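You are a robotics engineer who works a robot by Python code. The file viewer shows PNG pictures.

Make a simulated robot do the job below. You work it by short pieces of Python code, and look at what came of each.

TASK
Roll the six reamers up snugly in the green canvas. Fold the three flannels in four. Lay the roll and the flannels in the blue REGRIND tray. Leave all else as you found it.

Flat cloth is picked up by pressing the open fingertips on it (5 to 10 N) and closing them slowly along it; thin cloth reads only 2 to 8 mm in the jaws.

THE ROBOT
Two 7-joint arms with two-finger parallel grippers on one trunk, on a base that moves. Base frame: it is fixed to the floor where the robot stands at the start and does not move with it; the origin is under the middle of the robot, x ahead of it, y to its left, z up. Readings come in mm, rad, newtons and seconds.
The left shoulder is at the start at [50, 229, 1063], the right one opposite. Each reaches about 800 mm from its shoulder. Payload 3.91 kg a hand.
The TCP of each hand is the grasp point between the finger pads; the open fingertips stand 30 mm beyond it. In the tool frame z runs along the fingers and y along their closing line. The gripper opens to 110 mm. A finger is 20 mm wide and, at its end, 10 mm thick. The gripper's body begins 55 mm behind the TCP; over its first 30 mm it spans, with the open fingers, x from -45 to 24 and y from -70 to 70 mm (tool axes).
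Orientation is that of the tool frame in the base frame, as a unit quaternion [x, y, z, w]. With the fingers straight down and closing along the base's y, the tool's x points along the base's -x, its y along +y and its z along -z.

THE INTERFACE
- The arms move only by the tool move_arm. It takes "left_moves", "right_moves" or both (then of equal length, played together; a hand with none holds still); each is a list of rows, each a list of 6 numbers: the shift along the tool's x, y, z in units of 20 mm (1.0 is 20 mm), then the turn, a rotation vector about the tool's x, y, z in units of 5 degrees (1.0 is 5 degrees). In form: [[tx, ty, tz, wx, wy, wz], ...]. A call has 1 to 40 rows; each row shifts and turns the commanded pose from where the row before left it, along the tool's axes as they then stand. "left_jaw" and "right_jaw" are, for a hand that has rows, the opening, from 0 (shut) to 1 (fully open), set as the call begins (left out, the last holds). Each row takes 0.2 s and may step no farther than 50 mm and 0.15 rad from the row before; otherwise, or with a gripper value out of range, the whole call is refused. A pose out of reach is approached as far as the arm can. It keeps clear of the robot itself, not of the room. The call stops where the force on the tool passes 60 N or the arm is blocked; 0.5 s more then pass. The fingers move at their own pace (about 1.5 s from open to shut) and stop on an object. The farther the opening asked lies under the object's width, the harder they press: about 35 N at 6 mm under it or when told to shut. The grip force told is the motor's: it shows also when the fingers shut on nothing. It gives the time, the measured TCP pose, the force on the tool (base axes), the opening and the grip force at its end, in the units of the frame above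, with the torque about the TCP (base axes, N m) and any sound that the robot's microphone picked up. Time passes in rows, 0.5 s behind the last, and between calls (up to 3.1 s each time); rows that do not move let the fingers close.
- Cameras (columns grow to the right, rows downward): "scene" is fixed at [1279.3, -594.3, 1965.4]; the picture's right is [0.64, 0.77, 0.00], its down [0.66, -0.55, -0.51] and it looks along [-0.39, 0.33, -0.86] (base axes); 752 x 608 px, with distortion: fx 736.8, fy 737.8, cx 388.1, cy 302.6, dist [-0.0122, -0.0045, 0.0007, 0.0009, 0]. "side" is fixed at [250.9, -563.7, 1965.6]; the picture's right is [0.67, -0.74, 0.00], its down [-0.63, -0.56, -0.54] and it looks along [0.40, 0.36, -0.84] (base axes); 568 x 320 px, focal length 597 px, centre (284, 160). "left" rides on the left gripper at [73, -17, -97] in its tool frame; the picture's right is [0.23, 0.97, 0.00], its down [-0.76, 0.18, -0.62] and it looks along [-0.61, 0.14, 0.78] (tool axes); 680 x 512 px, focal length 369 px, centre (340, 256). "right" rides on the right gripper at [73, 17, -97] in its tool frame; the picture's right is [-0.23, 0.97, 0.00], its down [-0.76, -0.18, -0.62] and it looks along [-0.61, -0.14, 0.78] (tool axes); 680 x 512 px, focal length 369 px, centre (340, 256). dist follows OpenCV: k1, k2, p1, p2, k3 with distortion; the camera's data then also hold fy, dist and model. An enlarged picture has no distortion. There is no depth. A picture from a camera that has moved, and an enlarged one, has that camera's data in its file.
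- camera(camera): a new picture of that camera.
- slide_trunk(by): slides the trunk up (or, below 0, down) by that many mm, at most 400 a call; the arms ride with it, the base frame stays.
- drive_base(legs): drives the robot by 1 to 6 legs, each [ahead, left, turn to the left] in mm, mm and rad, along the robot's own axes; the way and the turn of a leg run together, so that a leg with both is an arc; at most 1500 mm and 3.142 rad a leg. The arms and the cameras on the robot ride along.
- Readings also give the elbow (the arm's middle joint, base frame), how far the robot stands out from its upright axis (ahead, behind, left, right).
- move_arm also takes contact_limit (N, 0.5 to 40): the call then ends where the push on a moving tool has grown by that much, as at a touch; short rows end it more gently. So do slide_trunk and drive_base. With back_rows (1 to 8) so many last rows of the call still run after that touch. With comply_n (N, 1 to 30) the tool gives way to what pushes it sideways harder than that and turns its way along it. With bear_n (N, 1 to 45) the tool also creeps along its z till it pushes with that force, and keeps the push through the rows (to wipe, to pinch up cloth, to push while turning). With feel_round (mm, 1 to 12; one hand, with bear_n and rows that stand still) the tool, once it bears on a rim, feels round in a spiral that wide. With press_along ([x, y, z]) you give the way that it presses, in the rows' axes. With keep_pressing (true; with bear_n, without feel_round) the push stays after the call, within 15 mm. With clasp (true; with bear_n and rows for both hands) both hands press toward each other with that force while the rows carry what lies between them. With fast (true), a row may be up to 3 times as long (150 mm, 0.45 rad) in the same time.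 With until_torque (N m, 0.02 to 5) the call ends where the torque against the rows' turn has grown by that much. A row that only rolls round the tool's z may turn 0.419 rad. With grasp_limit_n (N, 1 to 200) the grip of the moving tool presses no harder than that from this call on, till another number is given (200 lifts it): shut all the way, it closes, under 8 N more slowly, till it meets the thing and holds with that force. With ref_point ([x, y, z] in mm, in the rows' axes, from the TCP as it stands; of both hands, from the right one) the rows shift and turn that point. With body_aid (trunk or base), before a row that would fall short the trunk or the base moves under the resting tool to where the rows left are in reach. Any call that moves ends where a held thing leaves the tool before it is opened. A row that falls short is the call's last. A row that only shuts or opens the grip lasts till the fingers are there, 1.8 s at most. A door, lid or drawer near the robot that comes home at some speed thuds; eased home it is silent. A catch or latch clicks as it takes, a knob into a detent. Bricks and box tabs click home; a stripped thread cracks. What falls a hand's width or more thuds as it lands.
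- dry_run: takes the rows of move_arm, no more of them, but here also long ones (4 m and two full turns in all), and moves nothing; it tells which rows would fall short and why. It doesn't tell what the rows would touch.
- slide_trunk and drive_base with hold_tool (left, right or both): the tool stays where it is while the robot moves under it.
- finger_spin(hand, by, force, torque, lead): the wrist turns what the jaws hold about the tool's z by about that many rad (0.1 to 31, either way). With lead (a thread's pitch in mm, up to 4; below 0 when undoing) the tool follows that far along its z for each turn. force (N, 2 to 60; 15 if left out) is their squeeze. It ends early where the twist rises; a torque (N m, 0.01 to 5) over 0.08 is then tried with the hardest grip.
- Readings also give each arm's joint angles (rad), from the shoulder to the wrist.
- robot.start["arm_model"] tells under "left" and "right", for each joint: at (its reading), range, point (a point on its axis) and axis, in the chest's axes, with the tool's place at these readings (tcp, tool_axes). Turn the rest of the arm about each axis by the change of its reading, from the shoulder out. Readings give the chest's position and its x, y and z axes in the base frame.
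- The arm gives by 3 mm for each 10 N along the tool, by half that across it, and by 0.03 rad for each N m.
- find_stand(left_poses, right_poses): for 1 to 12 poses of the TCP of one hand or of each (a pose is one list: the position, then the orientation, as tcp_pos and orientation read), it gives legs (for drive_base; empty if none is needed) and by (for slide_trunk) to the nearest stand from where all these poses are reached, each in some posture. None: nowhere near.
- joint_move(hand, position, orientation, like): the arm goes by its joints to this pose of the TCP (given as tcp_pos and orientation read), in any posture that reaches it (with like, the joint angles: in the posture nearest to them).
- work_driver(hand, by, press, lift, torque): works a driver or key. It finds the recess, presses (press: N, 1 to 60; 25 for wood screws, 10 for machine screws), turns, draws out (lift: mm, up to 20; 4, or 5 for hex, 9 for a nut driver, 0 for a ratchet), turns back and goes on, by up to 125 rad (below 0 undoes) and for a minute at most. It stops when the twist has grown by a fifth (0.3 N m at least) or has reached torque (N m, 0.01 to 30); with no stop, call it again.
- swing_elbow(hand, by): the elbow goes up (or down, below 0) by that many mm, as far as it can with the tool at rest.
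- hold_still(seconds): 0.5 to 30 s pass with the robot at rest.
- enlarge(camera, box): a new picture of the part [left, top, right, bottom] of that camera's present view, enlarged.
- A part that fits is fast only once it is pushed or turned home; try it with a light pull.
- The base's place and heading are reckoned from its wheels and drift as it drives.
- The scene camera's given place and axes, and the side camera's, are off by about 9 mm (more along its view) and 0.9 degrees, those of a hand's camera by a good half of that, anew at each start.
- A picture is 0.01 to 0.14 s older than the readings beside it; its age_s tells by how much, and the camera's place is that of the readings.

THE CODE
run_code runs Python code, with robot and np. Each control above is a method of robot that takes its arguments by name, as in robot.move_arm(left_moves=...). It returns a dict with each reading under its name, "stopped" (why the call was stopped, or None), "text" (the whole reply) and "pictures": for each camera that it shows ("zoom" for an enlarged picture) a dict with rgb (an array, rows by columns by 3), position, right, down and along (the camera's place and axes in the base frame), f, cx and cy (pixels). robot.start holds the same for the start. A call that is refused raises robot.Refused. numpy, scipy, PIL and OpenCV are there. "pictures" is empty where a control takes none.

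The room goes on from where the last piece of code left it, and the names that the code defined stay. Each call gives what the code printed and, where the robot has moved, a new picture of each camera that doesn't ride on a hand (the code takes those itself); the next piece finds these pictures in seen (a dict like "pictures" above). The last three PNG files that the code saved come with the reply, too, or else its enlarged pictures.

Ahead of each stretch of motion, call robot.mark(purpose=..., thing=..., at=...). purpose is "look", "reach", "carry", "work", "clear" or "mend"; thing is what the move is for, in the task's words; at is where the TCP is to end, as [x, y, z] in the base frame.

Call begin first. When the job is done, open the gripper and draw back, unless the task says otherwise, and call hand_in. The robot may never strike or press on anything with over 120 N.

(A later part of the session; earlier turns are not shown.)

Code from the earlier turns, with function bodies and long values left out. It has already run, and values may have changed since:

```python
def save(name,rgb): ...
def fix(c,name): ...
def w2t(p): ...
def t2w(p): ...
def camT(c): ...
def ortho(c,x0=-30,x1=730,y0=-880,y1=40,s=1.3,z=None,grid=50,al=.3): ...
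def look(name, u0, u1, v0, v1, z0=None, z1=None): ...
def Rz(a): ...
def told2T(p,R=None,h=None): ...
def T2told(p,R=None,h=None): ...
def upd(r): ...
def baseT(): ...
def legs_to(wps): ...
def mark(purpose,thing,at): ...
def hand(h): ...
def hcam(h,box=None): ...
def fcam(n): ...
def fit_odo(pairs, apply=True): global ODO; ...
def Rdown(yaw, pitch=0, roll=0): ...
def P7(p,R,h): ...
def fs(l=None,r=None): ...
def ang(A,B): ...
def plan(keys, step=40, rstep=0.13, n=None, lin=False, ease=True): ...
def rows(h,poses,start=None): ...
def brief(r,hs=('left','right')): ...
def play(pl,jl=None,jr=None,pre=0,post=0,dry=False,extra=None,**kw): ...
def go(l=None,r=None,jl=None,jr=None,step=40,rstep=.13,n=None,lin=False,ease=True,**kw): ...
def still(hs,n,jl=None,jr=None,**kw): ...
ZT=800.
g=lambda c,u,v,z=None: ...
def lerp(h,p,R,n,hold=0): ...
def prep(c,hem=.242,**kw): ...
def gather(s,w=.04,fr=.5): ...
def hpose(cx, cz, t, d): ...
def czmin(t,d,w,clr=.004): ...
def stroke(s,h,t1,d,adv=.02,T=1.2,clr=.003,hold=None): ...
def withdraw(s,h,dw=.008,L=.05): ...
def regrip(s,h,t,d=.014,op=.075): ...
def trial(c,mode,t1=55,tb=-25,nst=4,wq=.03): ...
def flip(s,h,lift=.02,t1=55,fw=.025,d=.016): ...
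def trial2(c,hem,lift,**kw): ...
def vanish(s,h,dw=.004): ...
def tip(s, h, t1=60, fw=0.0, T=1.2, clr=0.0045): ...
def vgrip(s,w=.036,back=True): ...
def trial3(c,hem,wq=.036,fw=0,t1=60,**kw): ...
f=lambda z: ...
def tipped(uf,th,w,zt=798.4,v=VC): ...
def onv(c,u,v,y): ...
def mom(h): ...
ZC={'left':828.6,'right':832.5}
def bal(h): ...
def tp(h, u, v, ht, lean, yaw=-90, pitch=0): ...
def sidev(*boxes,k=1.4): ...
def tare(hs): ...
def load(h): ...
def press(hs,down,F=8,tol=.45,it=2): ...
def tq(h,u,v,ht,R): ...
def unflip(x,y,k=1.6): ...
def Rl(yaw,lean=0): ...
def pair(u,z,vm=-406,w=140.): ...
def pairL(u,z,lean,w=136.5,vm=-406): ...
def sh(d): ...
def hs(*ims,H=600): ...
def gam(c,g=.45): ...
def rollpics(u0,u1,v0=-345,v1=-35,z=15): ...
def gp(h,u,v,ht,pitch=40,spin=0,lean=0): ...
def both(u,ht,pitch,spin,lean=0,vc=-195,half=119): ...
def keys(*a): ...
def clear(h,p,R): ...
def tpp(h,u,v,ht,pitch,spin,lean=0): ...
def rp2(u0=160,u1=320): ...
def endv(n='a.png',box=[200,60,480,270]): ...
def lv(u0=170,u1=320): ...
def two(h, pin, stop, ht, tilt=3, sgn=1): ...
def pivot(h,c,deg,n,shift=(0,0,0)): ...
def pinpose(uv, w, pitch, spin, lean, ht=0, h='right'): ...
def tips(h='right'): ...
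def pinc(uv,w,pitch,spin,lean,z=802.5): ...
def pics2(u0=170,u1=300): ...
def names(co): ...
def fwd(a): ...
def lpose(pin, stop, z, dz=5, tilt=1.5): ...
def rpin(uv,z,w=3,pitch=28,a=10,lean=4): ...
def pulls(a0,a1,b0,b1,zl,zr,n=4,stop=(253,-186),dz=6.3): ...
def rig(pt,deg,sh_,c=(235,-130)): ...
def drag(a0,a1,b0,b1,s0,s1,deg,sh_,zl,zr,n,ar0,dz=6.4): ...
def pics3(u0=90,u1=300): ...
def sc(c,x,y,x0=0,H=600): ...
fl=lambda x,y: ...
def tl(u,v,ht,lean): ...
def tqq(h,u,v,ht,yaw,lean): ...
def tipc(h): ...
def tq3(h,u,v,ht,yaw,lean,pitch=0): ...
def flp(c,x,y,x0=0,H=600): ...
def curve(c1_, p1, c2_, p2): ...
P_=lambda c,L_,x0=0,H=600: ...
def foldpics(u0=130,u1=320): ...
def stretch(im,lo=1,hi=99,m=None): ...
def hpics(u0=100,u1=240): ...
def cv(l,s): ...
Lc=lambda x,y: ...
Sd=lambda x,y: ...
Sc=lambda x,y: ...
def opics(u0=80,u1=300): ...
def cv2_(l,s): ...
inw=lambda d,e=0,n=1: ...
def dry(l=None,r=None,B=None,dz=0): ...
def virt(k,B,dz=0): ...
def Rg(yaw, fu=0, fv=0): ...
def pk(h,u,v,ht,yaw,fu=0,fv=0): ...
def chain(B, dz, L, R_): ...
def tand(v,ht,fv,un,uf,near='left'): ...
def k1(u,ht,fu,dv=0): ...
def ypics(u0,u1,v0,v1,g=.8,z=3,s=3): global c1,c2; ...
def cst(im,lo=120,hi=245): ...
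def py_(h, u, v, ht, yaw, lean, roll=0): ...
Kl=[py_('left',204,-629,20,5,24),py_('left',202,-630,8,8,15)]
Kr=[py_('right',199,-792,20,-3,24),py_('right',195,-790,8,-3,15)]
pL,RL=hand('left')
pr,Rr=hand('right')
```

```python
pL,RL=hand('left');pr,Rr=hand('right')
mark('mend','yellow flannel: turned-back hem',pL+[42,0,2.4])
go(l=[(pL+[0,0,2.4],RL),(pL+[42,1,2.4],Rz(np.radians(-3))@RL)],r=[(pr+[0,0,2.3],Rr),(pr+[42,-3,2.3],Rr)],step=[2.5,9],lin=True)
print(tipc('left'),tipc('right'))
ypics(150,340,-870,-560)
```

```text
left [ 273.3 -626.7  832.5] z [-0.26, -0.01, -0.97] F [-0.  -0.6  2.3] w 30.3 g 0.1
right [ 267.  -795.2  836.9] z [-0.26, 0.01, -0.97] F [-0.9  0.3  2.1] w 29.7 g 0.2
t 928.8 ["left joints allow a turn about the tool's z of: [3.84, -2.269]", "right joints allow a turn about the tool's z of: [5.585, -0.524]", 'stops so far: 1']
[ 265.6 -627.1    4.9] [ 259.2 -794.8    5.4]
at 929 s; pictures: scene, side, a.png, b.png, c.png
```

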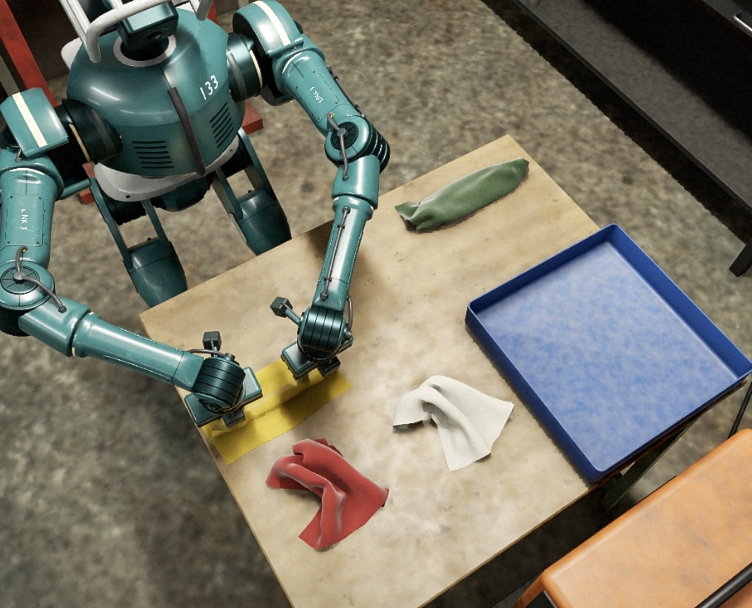

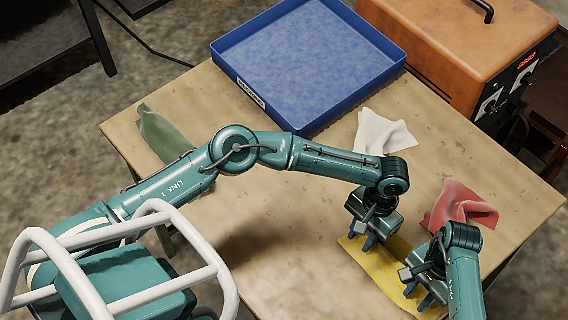

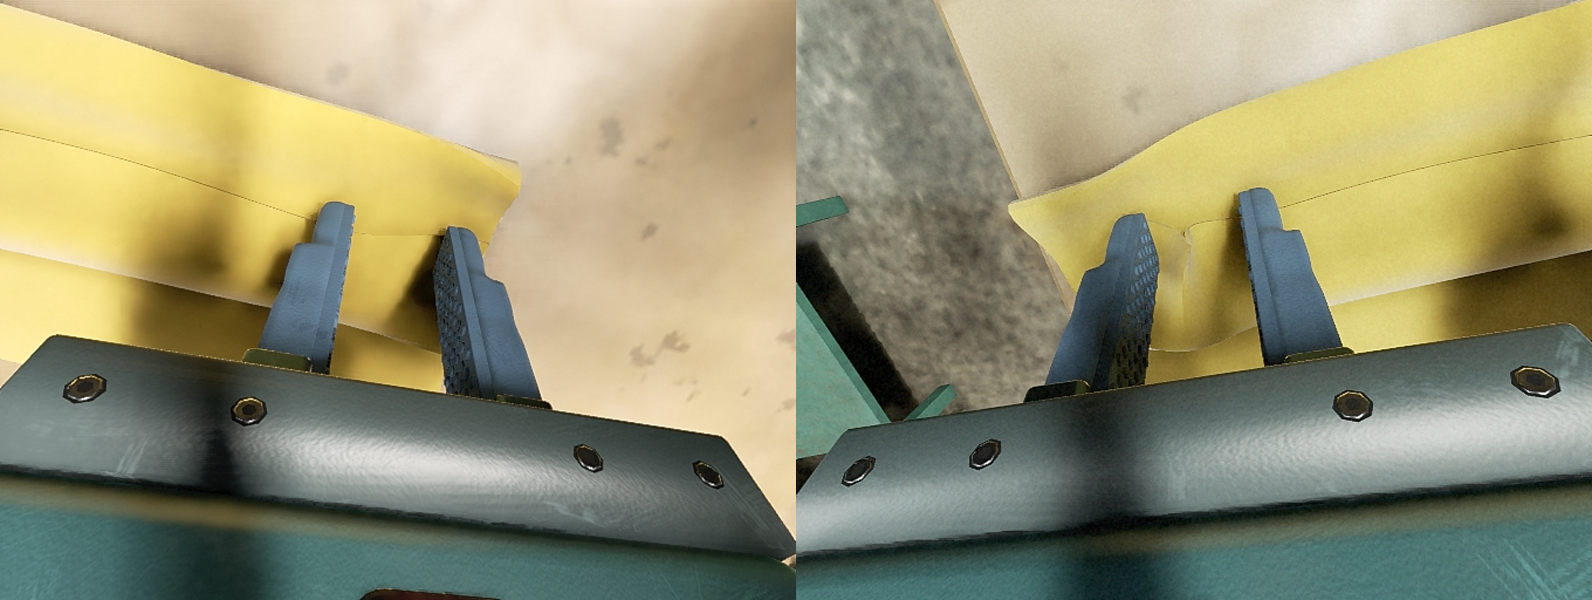

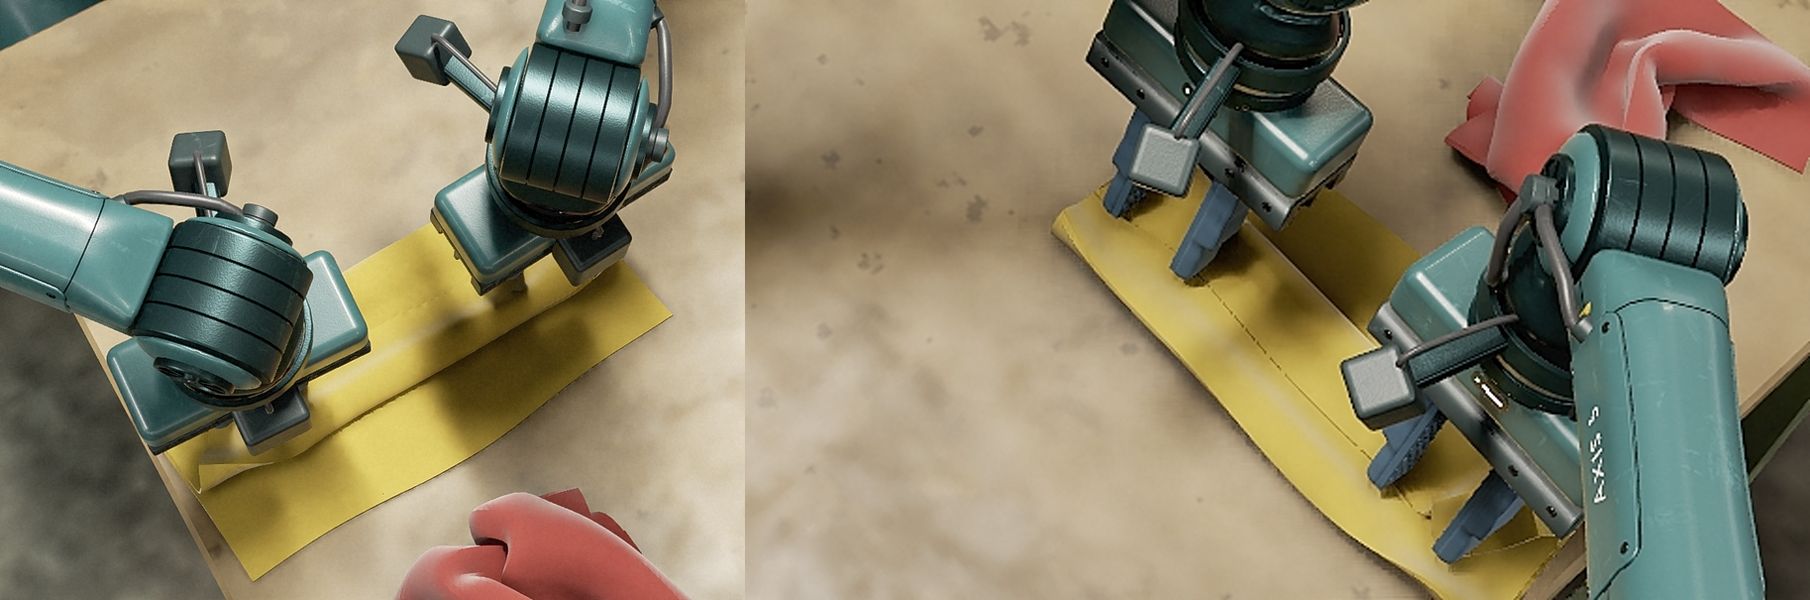

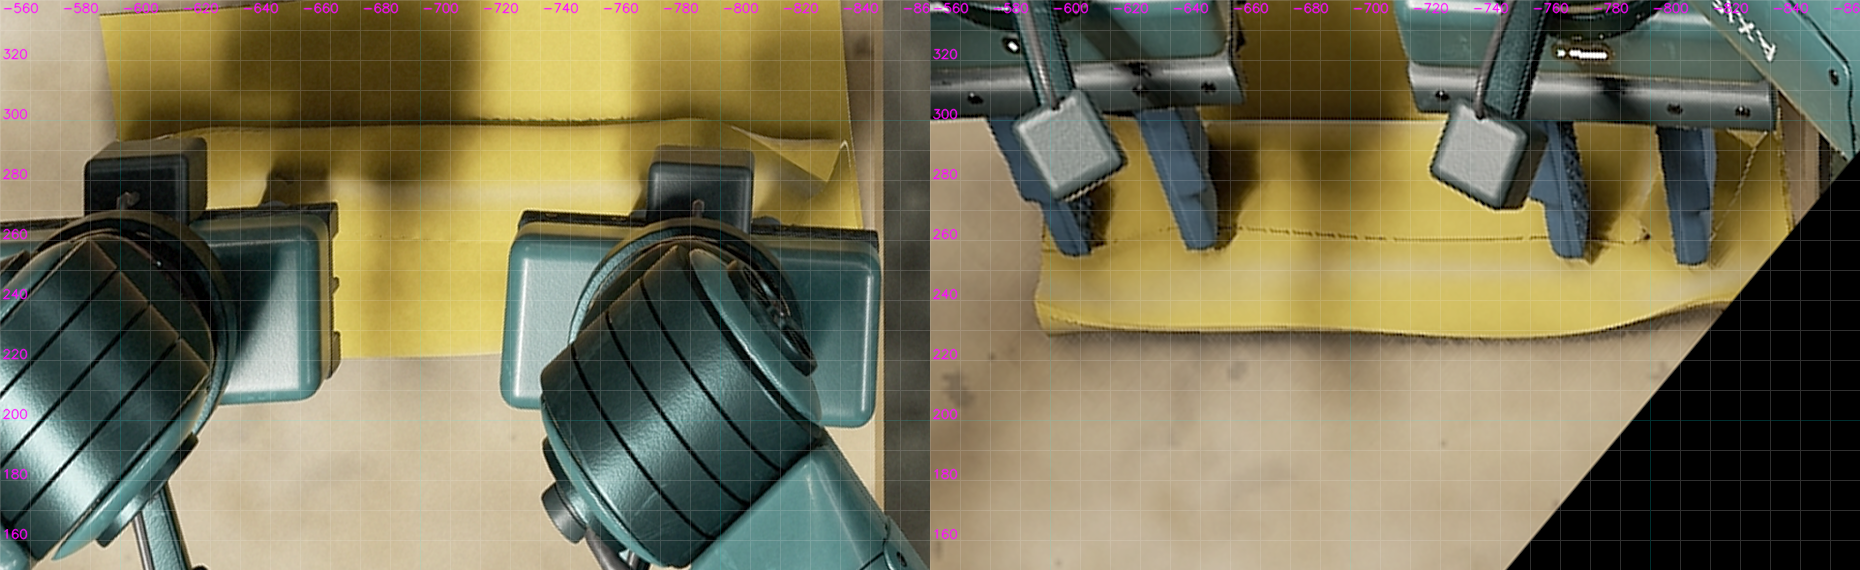

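```python
pL,RL=hand('left');pr,Rr=hand('right')
mark('mend','yellow flannel',pL+[-68,0,0])
go(l=[(pL+[-68,0,0],RL)],r=[(pr+[-68,1,0],Rr)],n=7,bear_n=2.5)
print(tipc('left'),tipc('right'))
pL,RL=hand('left');pr,Rr=hand('right')
go(l=[(pL+[0,0,4.5],RL)],r=[(pr+[0,0,4.5],Rr)],n=2)
print(tipc('left'),tipc('right'))
ypics(130,320,-870,-560)
```

```text
left [ 208.  -626.1  837. ] z [-0.26, -0.02, -0.97] F [0.6 0.5 0.5] w 30.6 g 0.1
right [ 198.8 -794.5  836.5] z [-0.26, 0.01, -0.97] F [ 0.  -0.4  0.7] w 29.7 g 0.1
t 930.7 ["left joints allow a turn about the tool's z of: [4.014, -2.269]", "right joints allow a turn about the tool's z of: [5.411, -0.873]", 'stops so far: 1']
[ 200.2 -626.5    9.4] [ 191.1 -794.1    5. ]
left [ 207.5 -626.1  841.5] z [-0.26, -0.02, -0.97] F [0.3 0.4 0.7] w 30.6 g 0.2
right [ 198.8 -794.5  840.3] z [-0.26, 0.01, -0.97] F [-0.4 -0.3 -0.2] w 29.7 g 0.0
t 931.6 ["left joints allow a turn about the tool's z of: [4.014, -2.269]", "right joints allow a turn about the tool's z of: [5.411, -0.873]", 'stops so far: 1']
[ 199.6 -626.6   13.9] [ 191.  -794.     8.8]
at 932 s; pictures: scene, side, a.png, b.png, c.png
```

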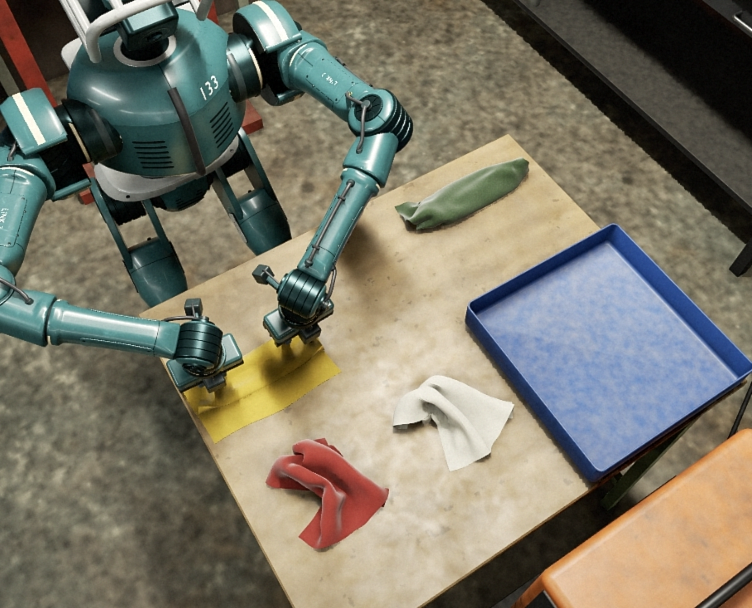

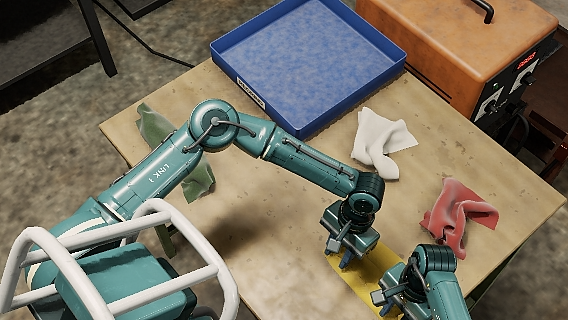

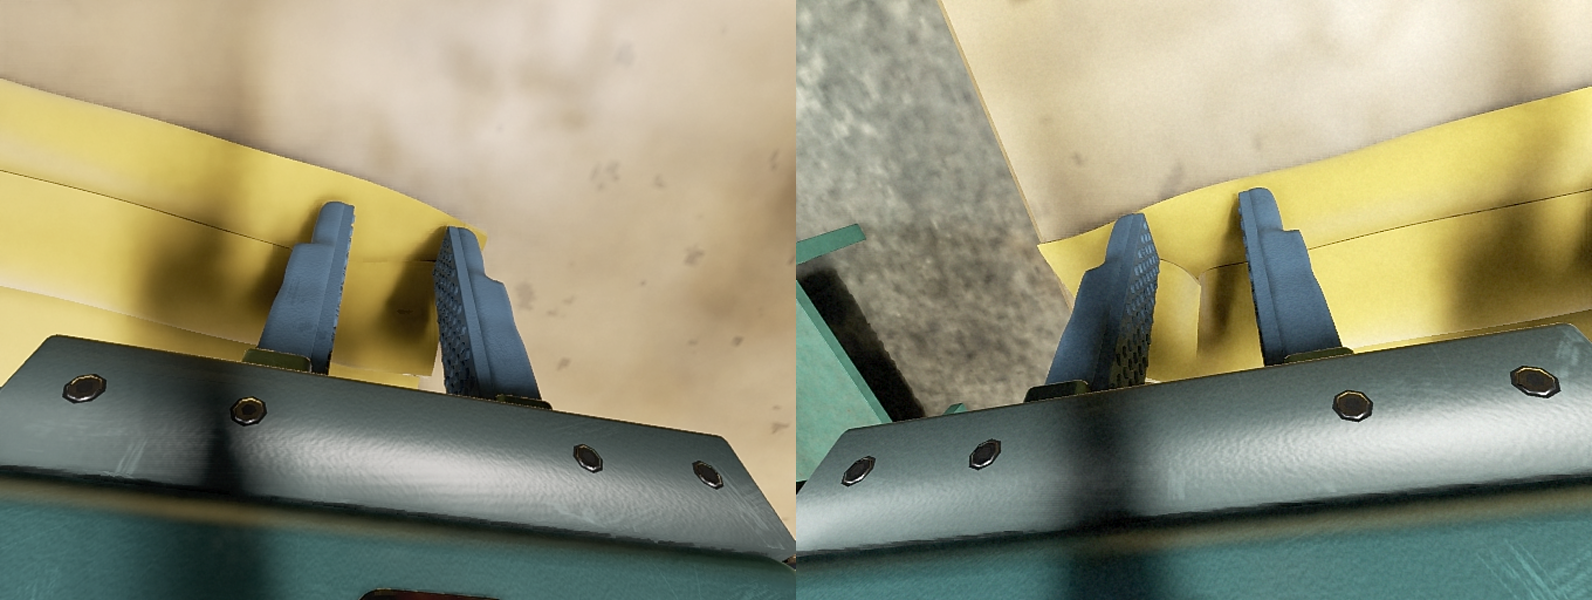

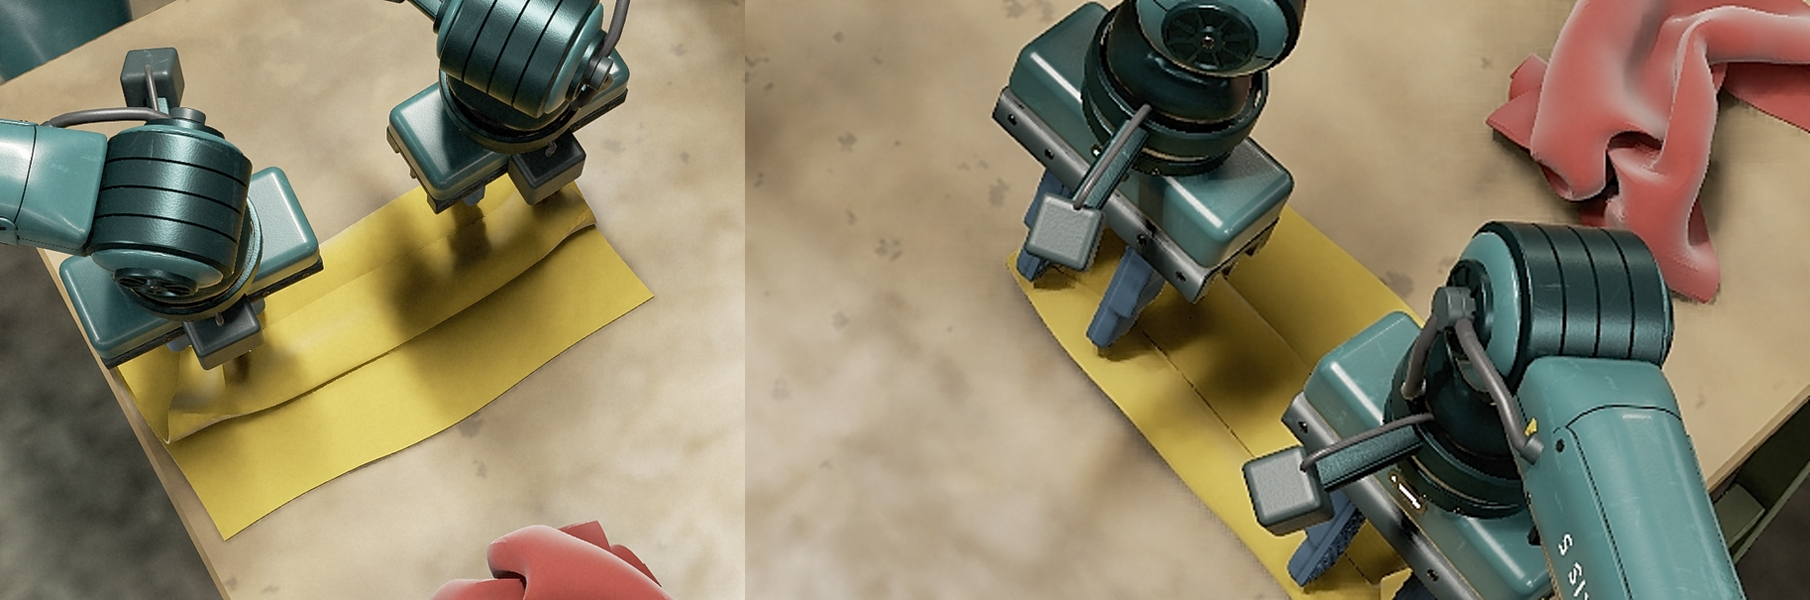

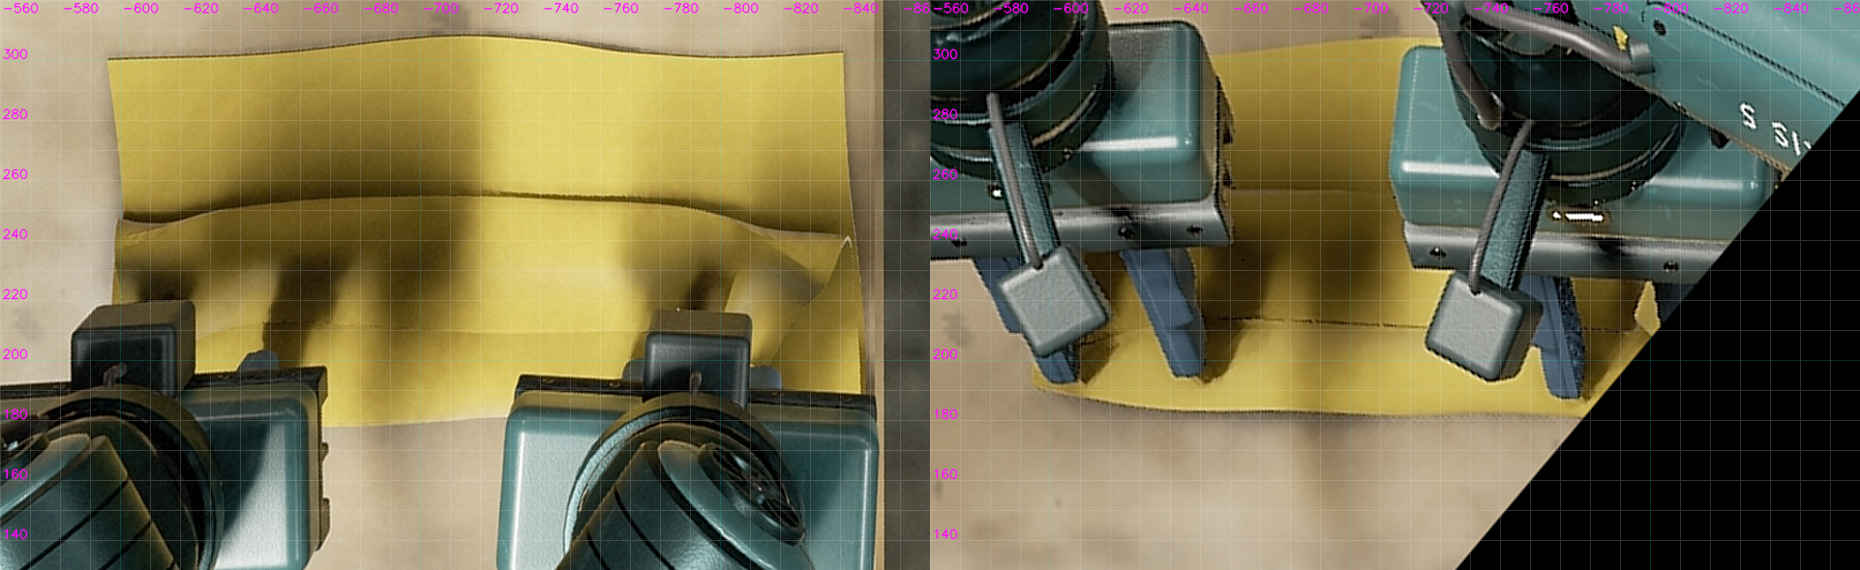

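```python
pL,RL=hand('left');pr,Rr=hand('right');a=tipc('left');b=tipc('right')
def to(h,u,v,ht):
    p,R=hand(h);return (p+np.array([u,v,ht])-tipc(h),R)
mark('mend','yellow flannel: turned-back hem',pL+[45,0,-6])
go(l=[to('left',211,-627,8.2),to('left',222,-627,7.6),to('left',245,-627,7.6)],r=[to('right',206,-794,8.0),to('right',218,-794,7.6),to('right',241,-794,7.6)],step=8)
print(tipc('left'),tipc('right'))
ypics(150,340,-870,-560)
```

```text
left [ 252.5 -627.2  835.9] z [-0.26, -0.02, -0.97] F [0.  0.5 0.6] w 30.6 g 0.0
right [ 248.9 -794.4  839.6] z [-0.26, 0.01, -0.97] F [-0.3 -0.3  0. ] w 29.7 g 0.1
t 934.3 ["left joints allow a turn about the tool's z of: [3.84, -2.269]", "right joints allow a turn about the tool's z of: [5.585, -0.698]", 'stops so far: 1']
[ 244.8 -627.6    8.3] [ 241.1 -794.     8.1]
at 934 s; pictures: scene, side, a.png, b.png, c.png
```

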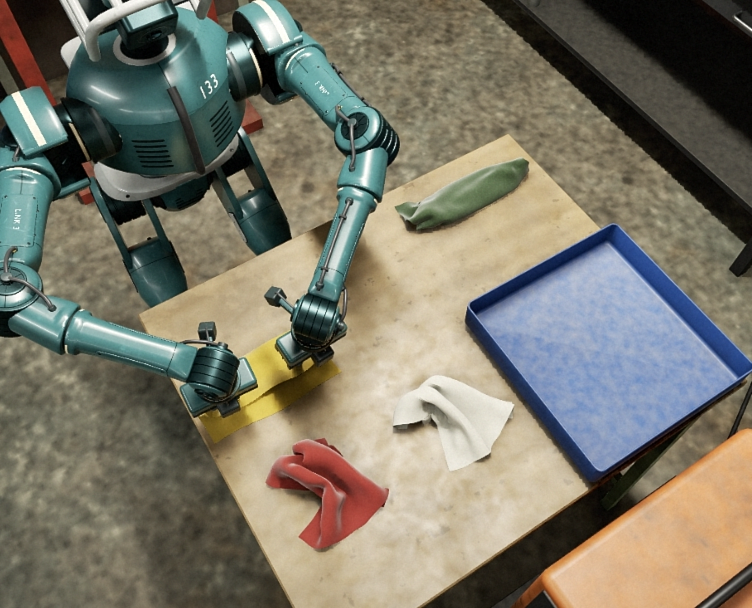

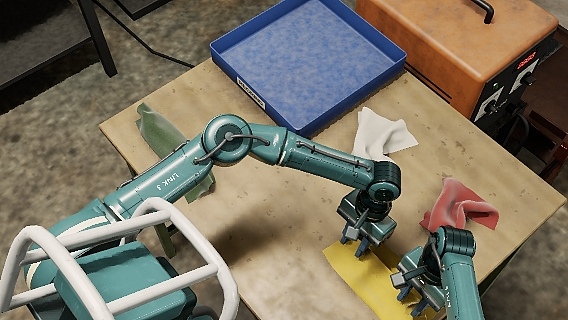

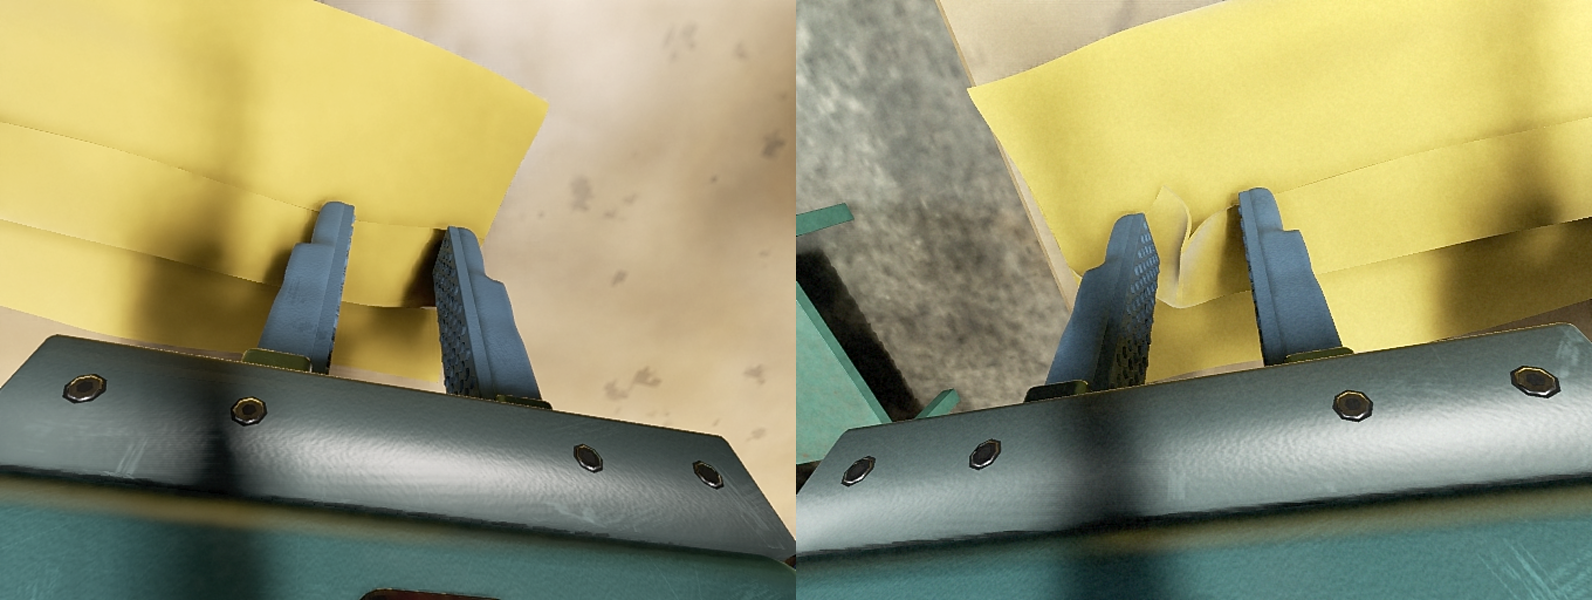

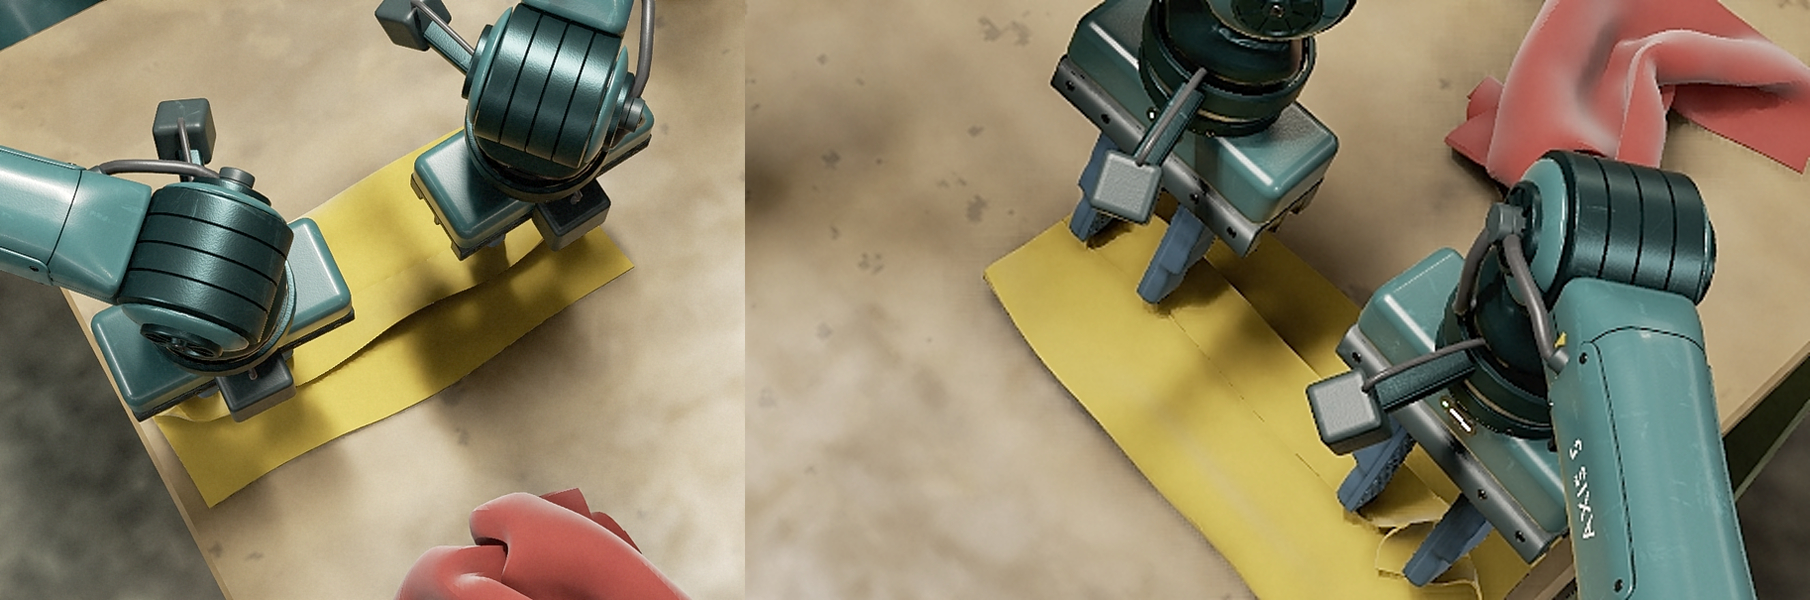

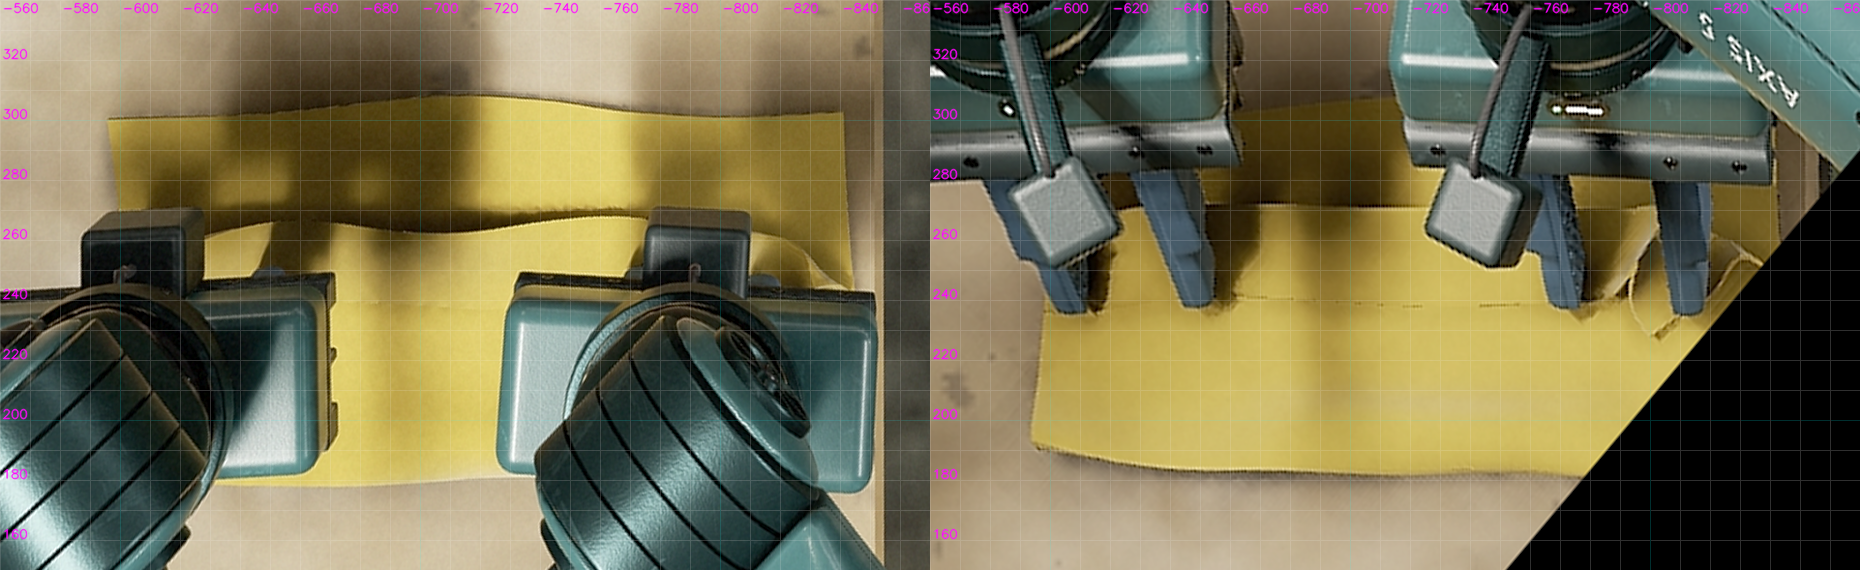

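```python
mark('mend','yellow flannel: turned-back hem',hand('left')[0]+[45,0,0])
go(l=[to('left',288,-626,8.0)],r=[to('right',285,-802,8.0)],step=9)
print(tipc('left'),tipc('right'))
ypics(150,340,-870,-560)
```

```text
left [ 295.4 -625.5  835.8] z [-0.26, -0.01, -0.97] F [-0.   0.3  0.6] w 30.6 g 0.2
right [ 292.4 -801.6  839.6] z [-0.26, 0.01, -0.97] F [-0.5 -0.3  0.1] w 29.7 g 0.0
t 935.9 ["left joints allow a turn about the tool's z of: [3.665, -2.443]", "right joints allow a turn about the tool's z of: [5.585, -0.524]", 'stops so far: 1']
[ 287.7 -625.9    8.2] [ 284.6 -801.2    8.1]
at 936 s; pictures: scene, side, a.png, b.png, c.png
```

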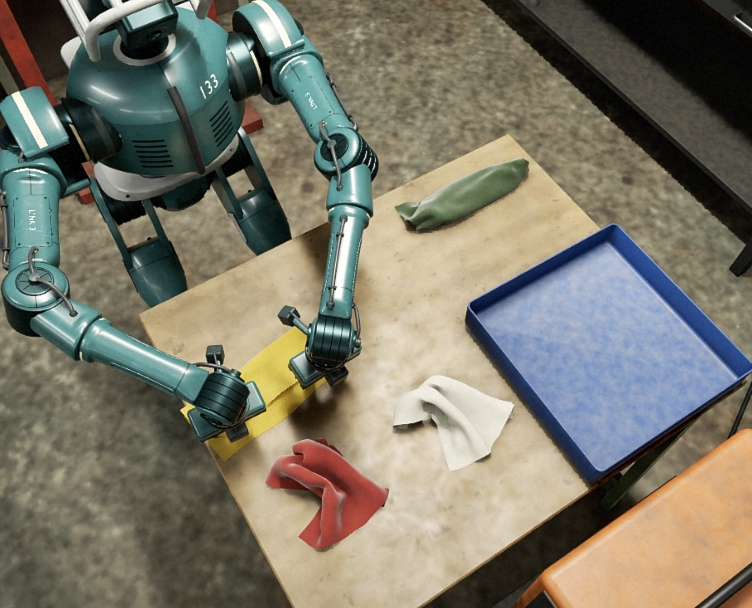

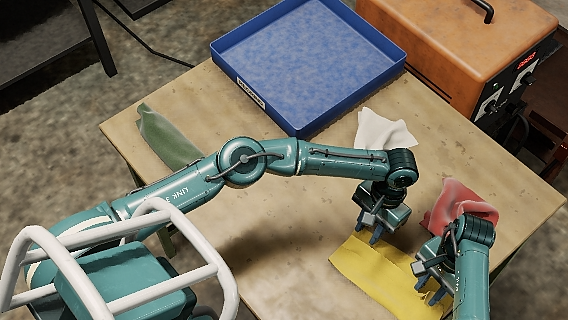

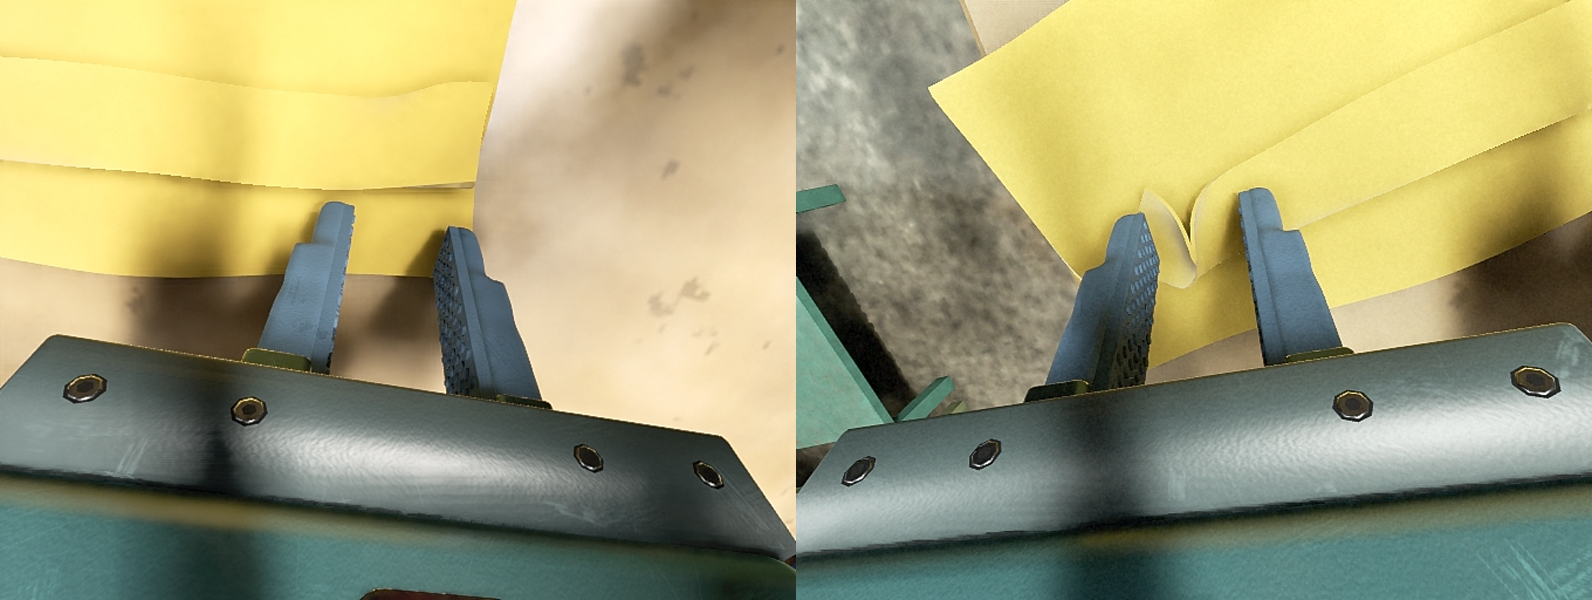

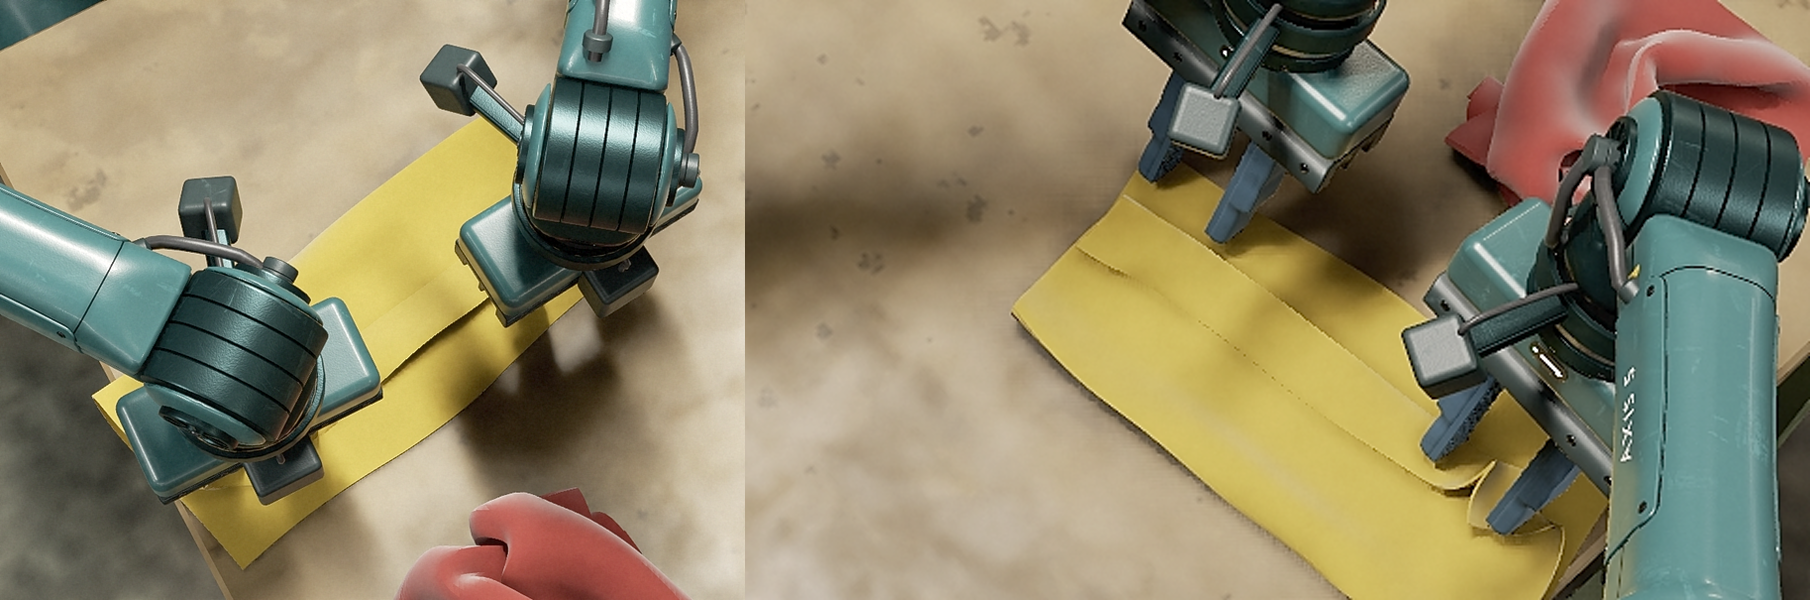

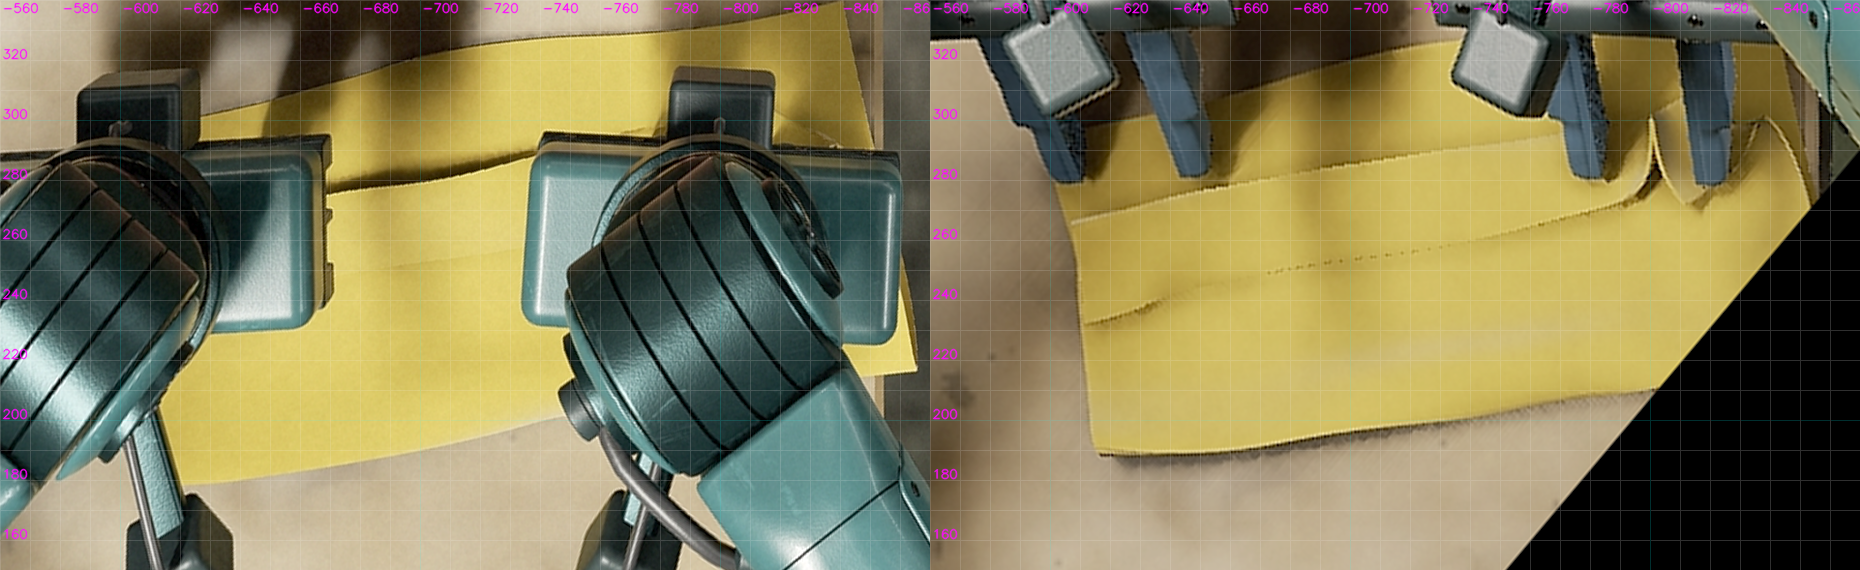

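```python
Kl=[py_('left',284,-627,30,-3,12),pk('left',240,-630,45,-40,4),pk('left',203,-633,22,-85)]
Kr=[py_('right',281,-803,30,-3,12),pk('right',255,-820,45,-40,4),pk('right',227,-830,22,-83)]
o=go(l=Kl,r=Kr,dry=True)
o=go(l=Kl+[pk('left',203,-633,0,-85),pk('left',260,-620,150,-90),pk('left',170,-610,5,-90,-25)],r=Kr+[pk('right',227,-830,0,-83),pk('right',260,-818,150,-90),pk('right',170,-808,5,-90,-25)],dry=True)
cr=hcam('right',[330,130,560,330]);save('a.png',gam(cr,1.2))
```

```text
14 rows: every row is in reach
30 rows: every row is in reach
at 936 s; pictures: scene, side, a.png
```

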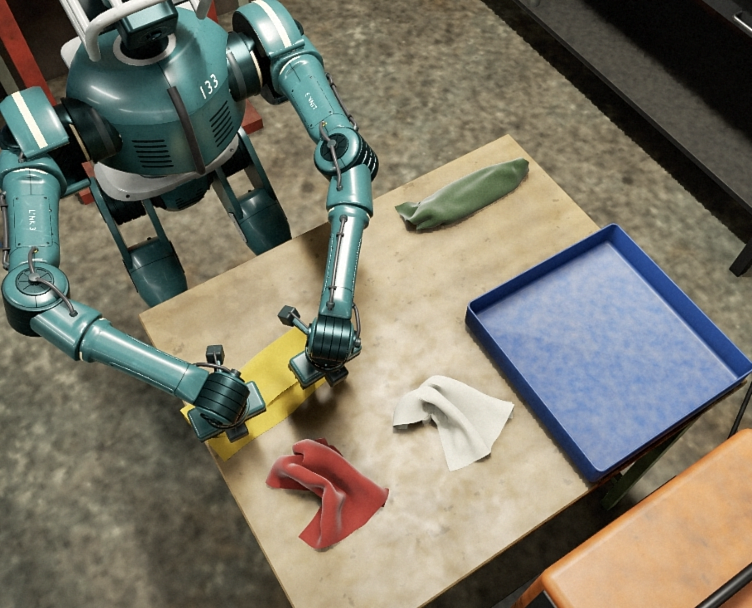

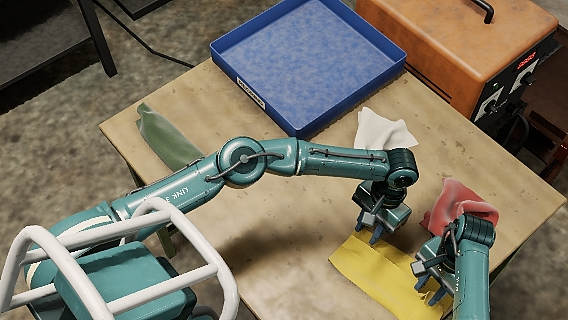

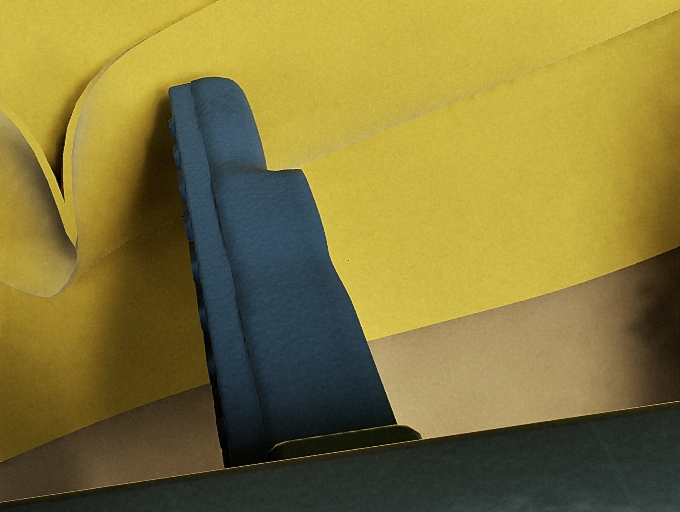

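```python
mark('mend','yellow flannel: fold line',Kl[-1][0])
go(l=Kl,r=Kr,jl=34,jr=34,step=[15,35,35])
print(tipc('left'),tipc('right'))
ypics(150,350,-880,-570)
cl=hcam('left');cr=hcam('right')
a=ortho(cl,150,300,-700,-580,5,ZT+2,10,.12);b=ortho(cr,170,320,-880,-760,5,ZT+6,10,.12)
save('b.png',np.hstack([a,b]))
```

```text
left [ 203.2 -632.8  850.8] z [0.0, -0.01, -1.0] F [0.5 0.4 0.7] w 34.5 g 0.1
right [ 227.7 -829.7  854.6] z [0.0, -0.0, -1.0] F [-0.1 -0.5  0.3] w 33.6 g 0.1
t 939.4 ["left joints allow a turn about the tool's z of: [2.793, -3.491]", "right joints allow a turn about the tool's z of: [3.84, -2.269]", 'stops so far: 1']
[ 203.2 -633.    22.2] [ 227.7 -829.7   22.1]
at 939 s; pictures: scene, side, a.png, c.png, b.png
```

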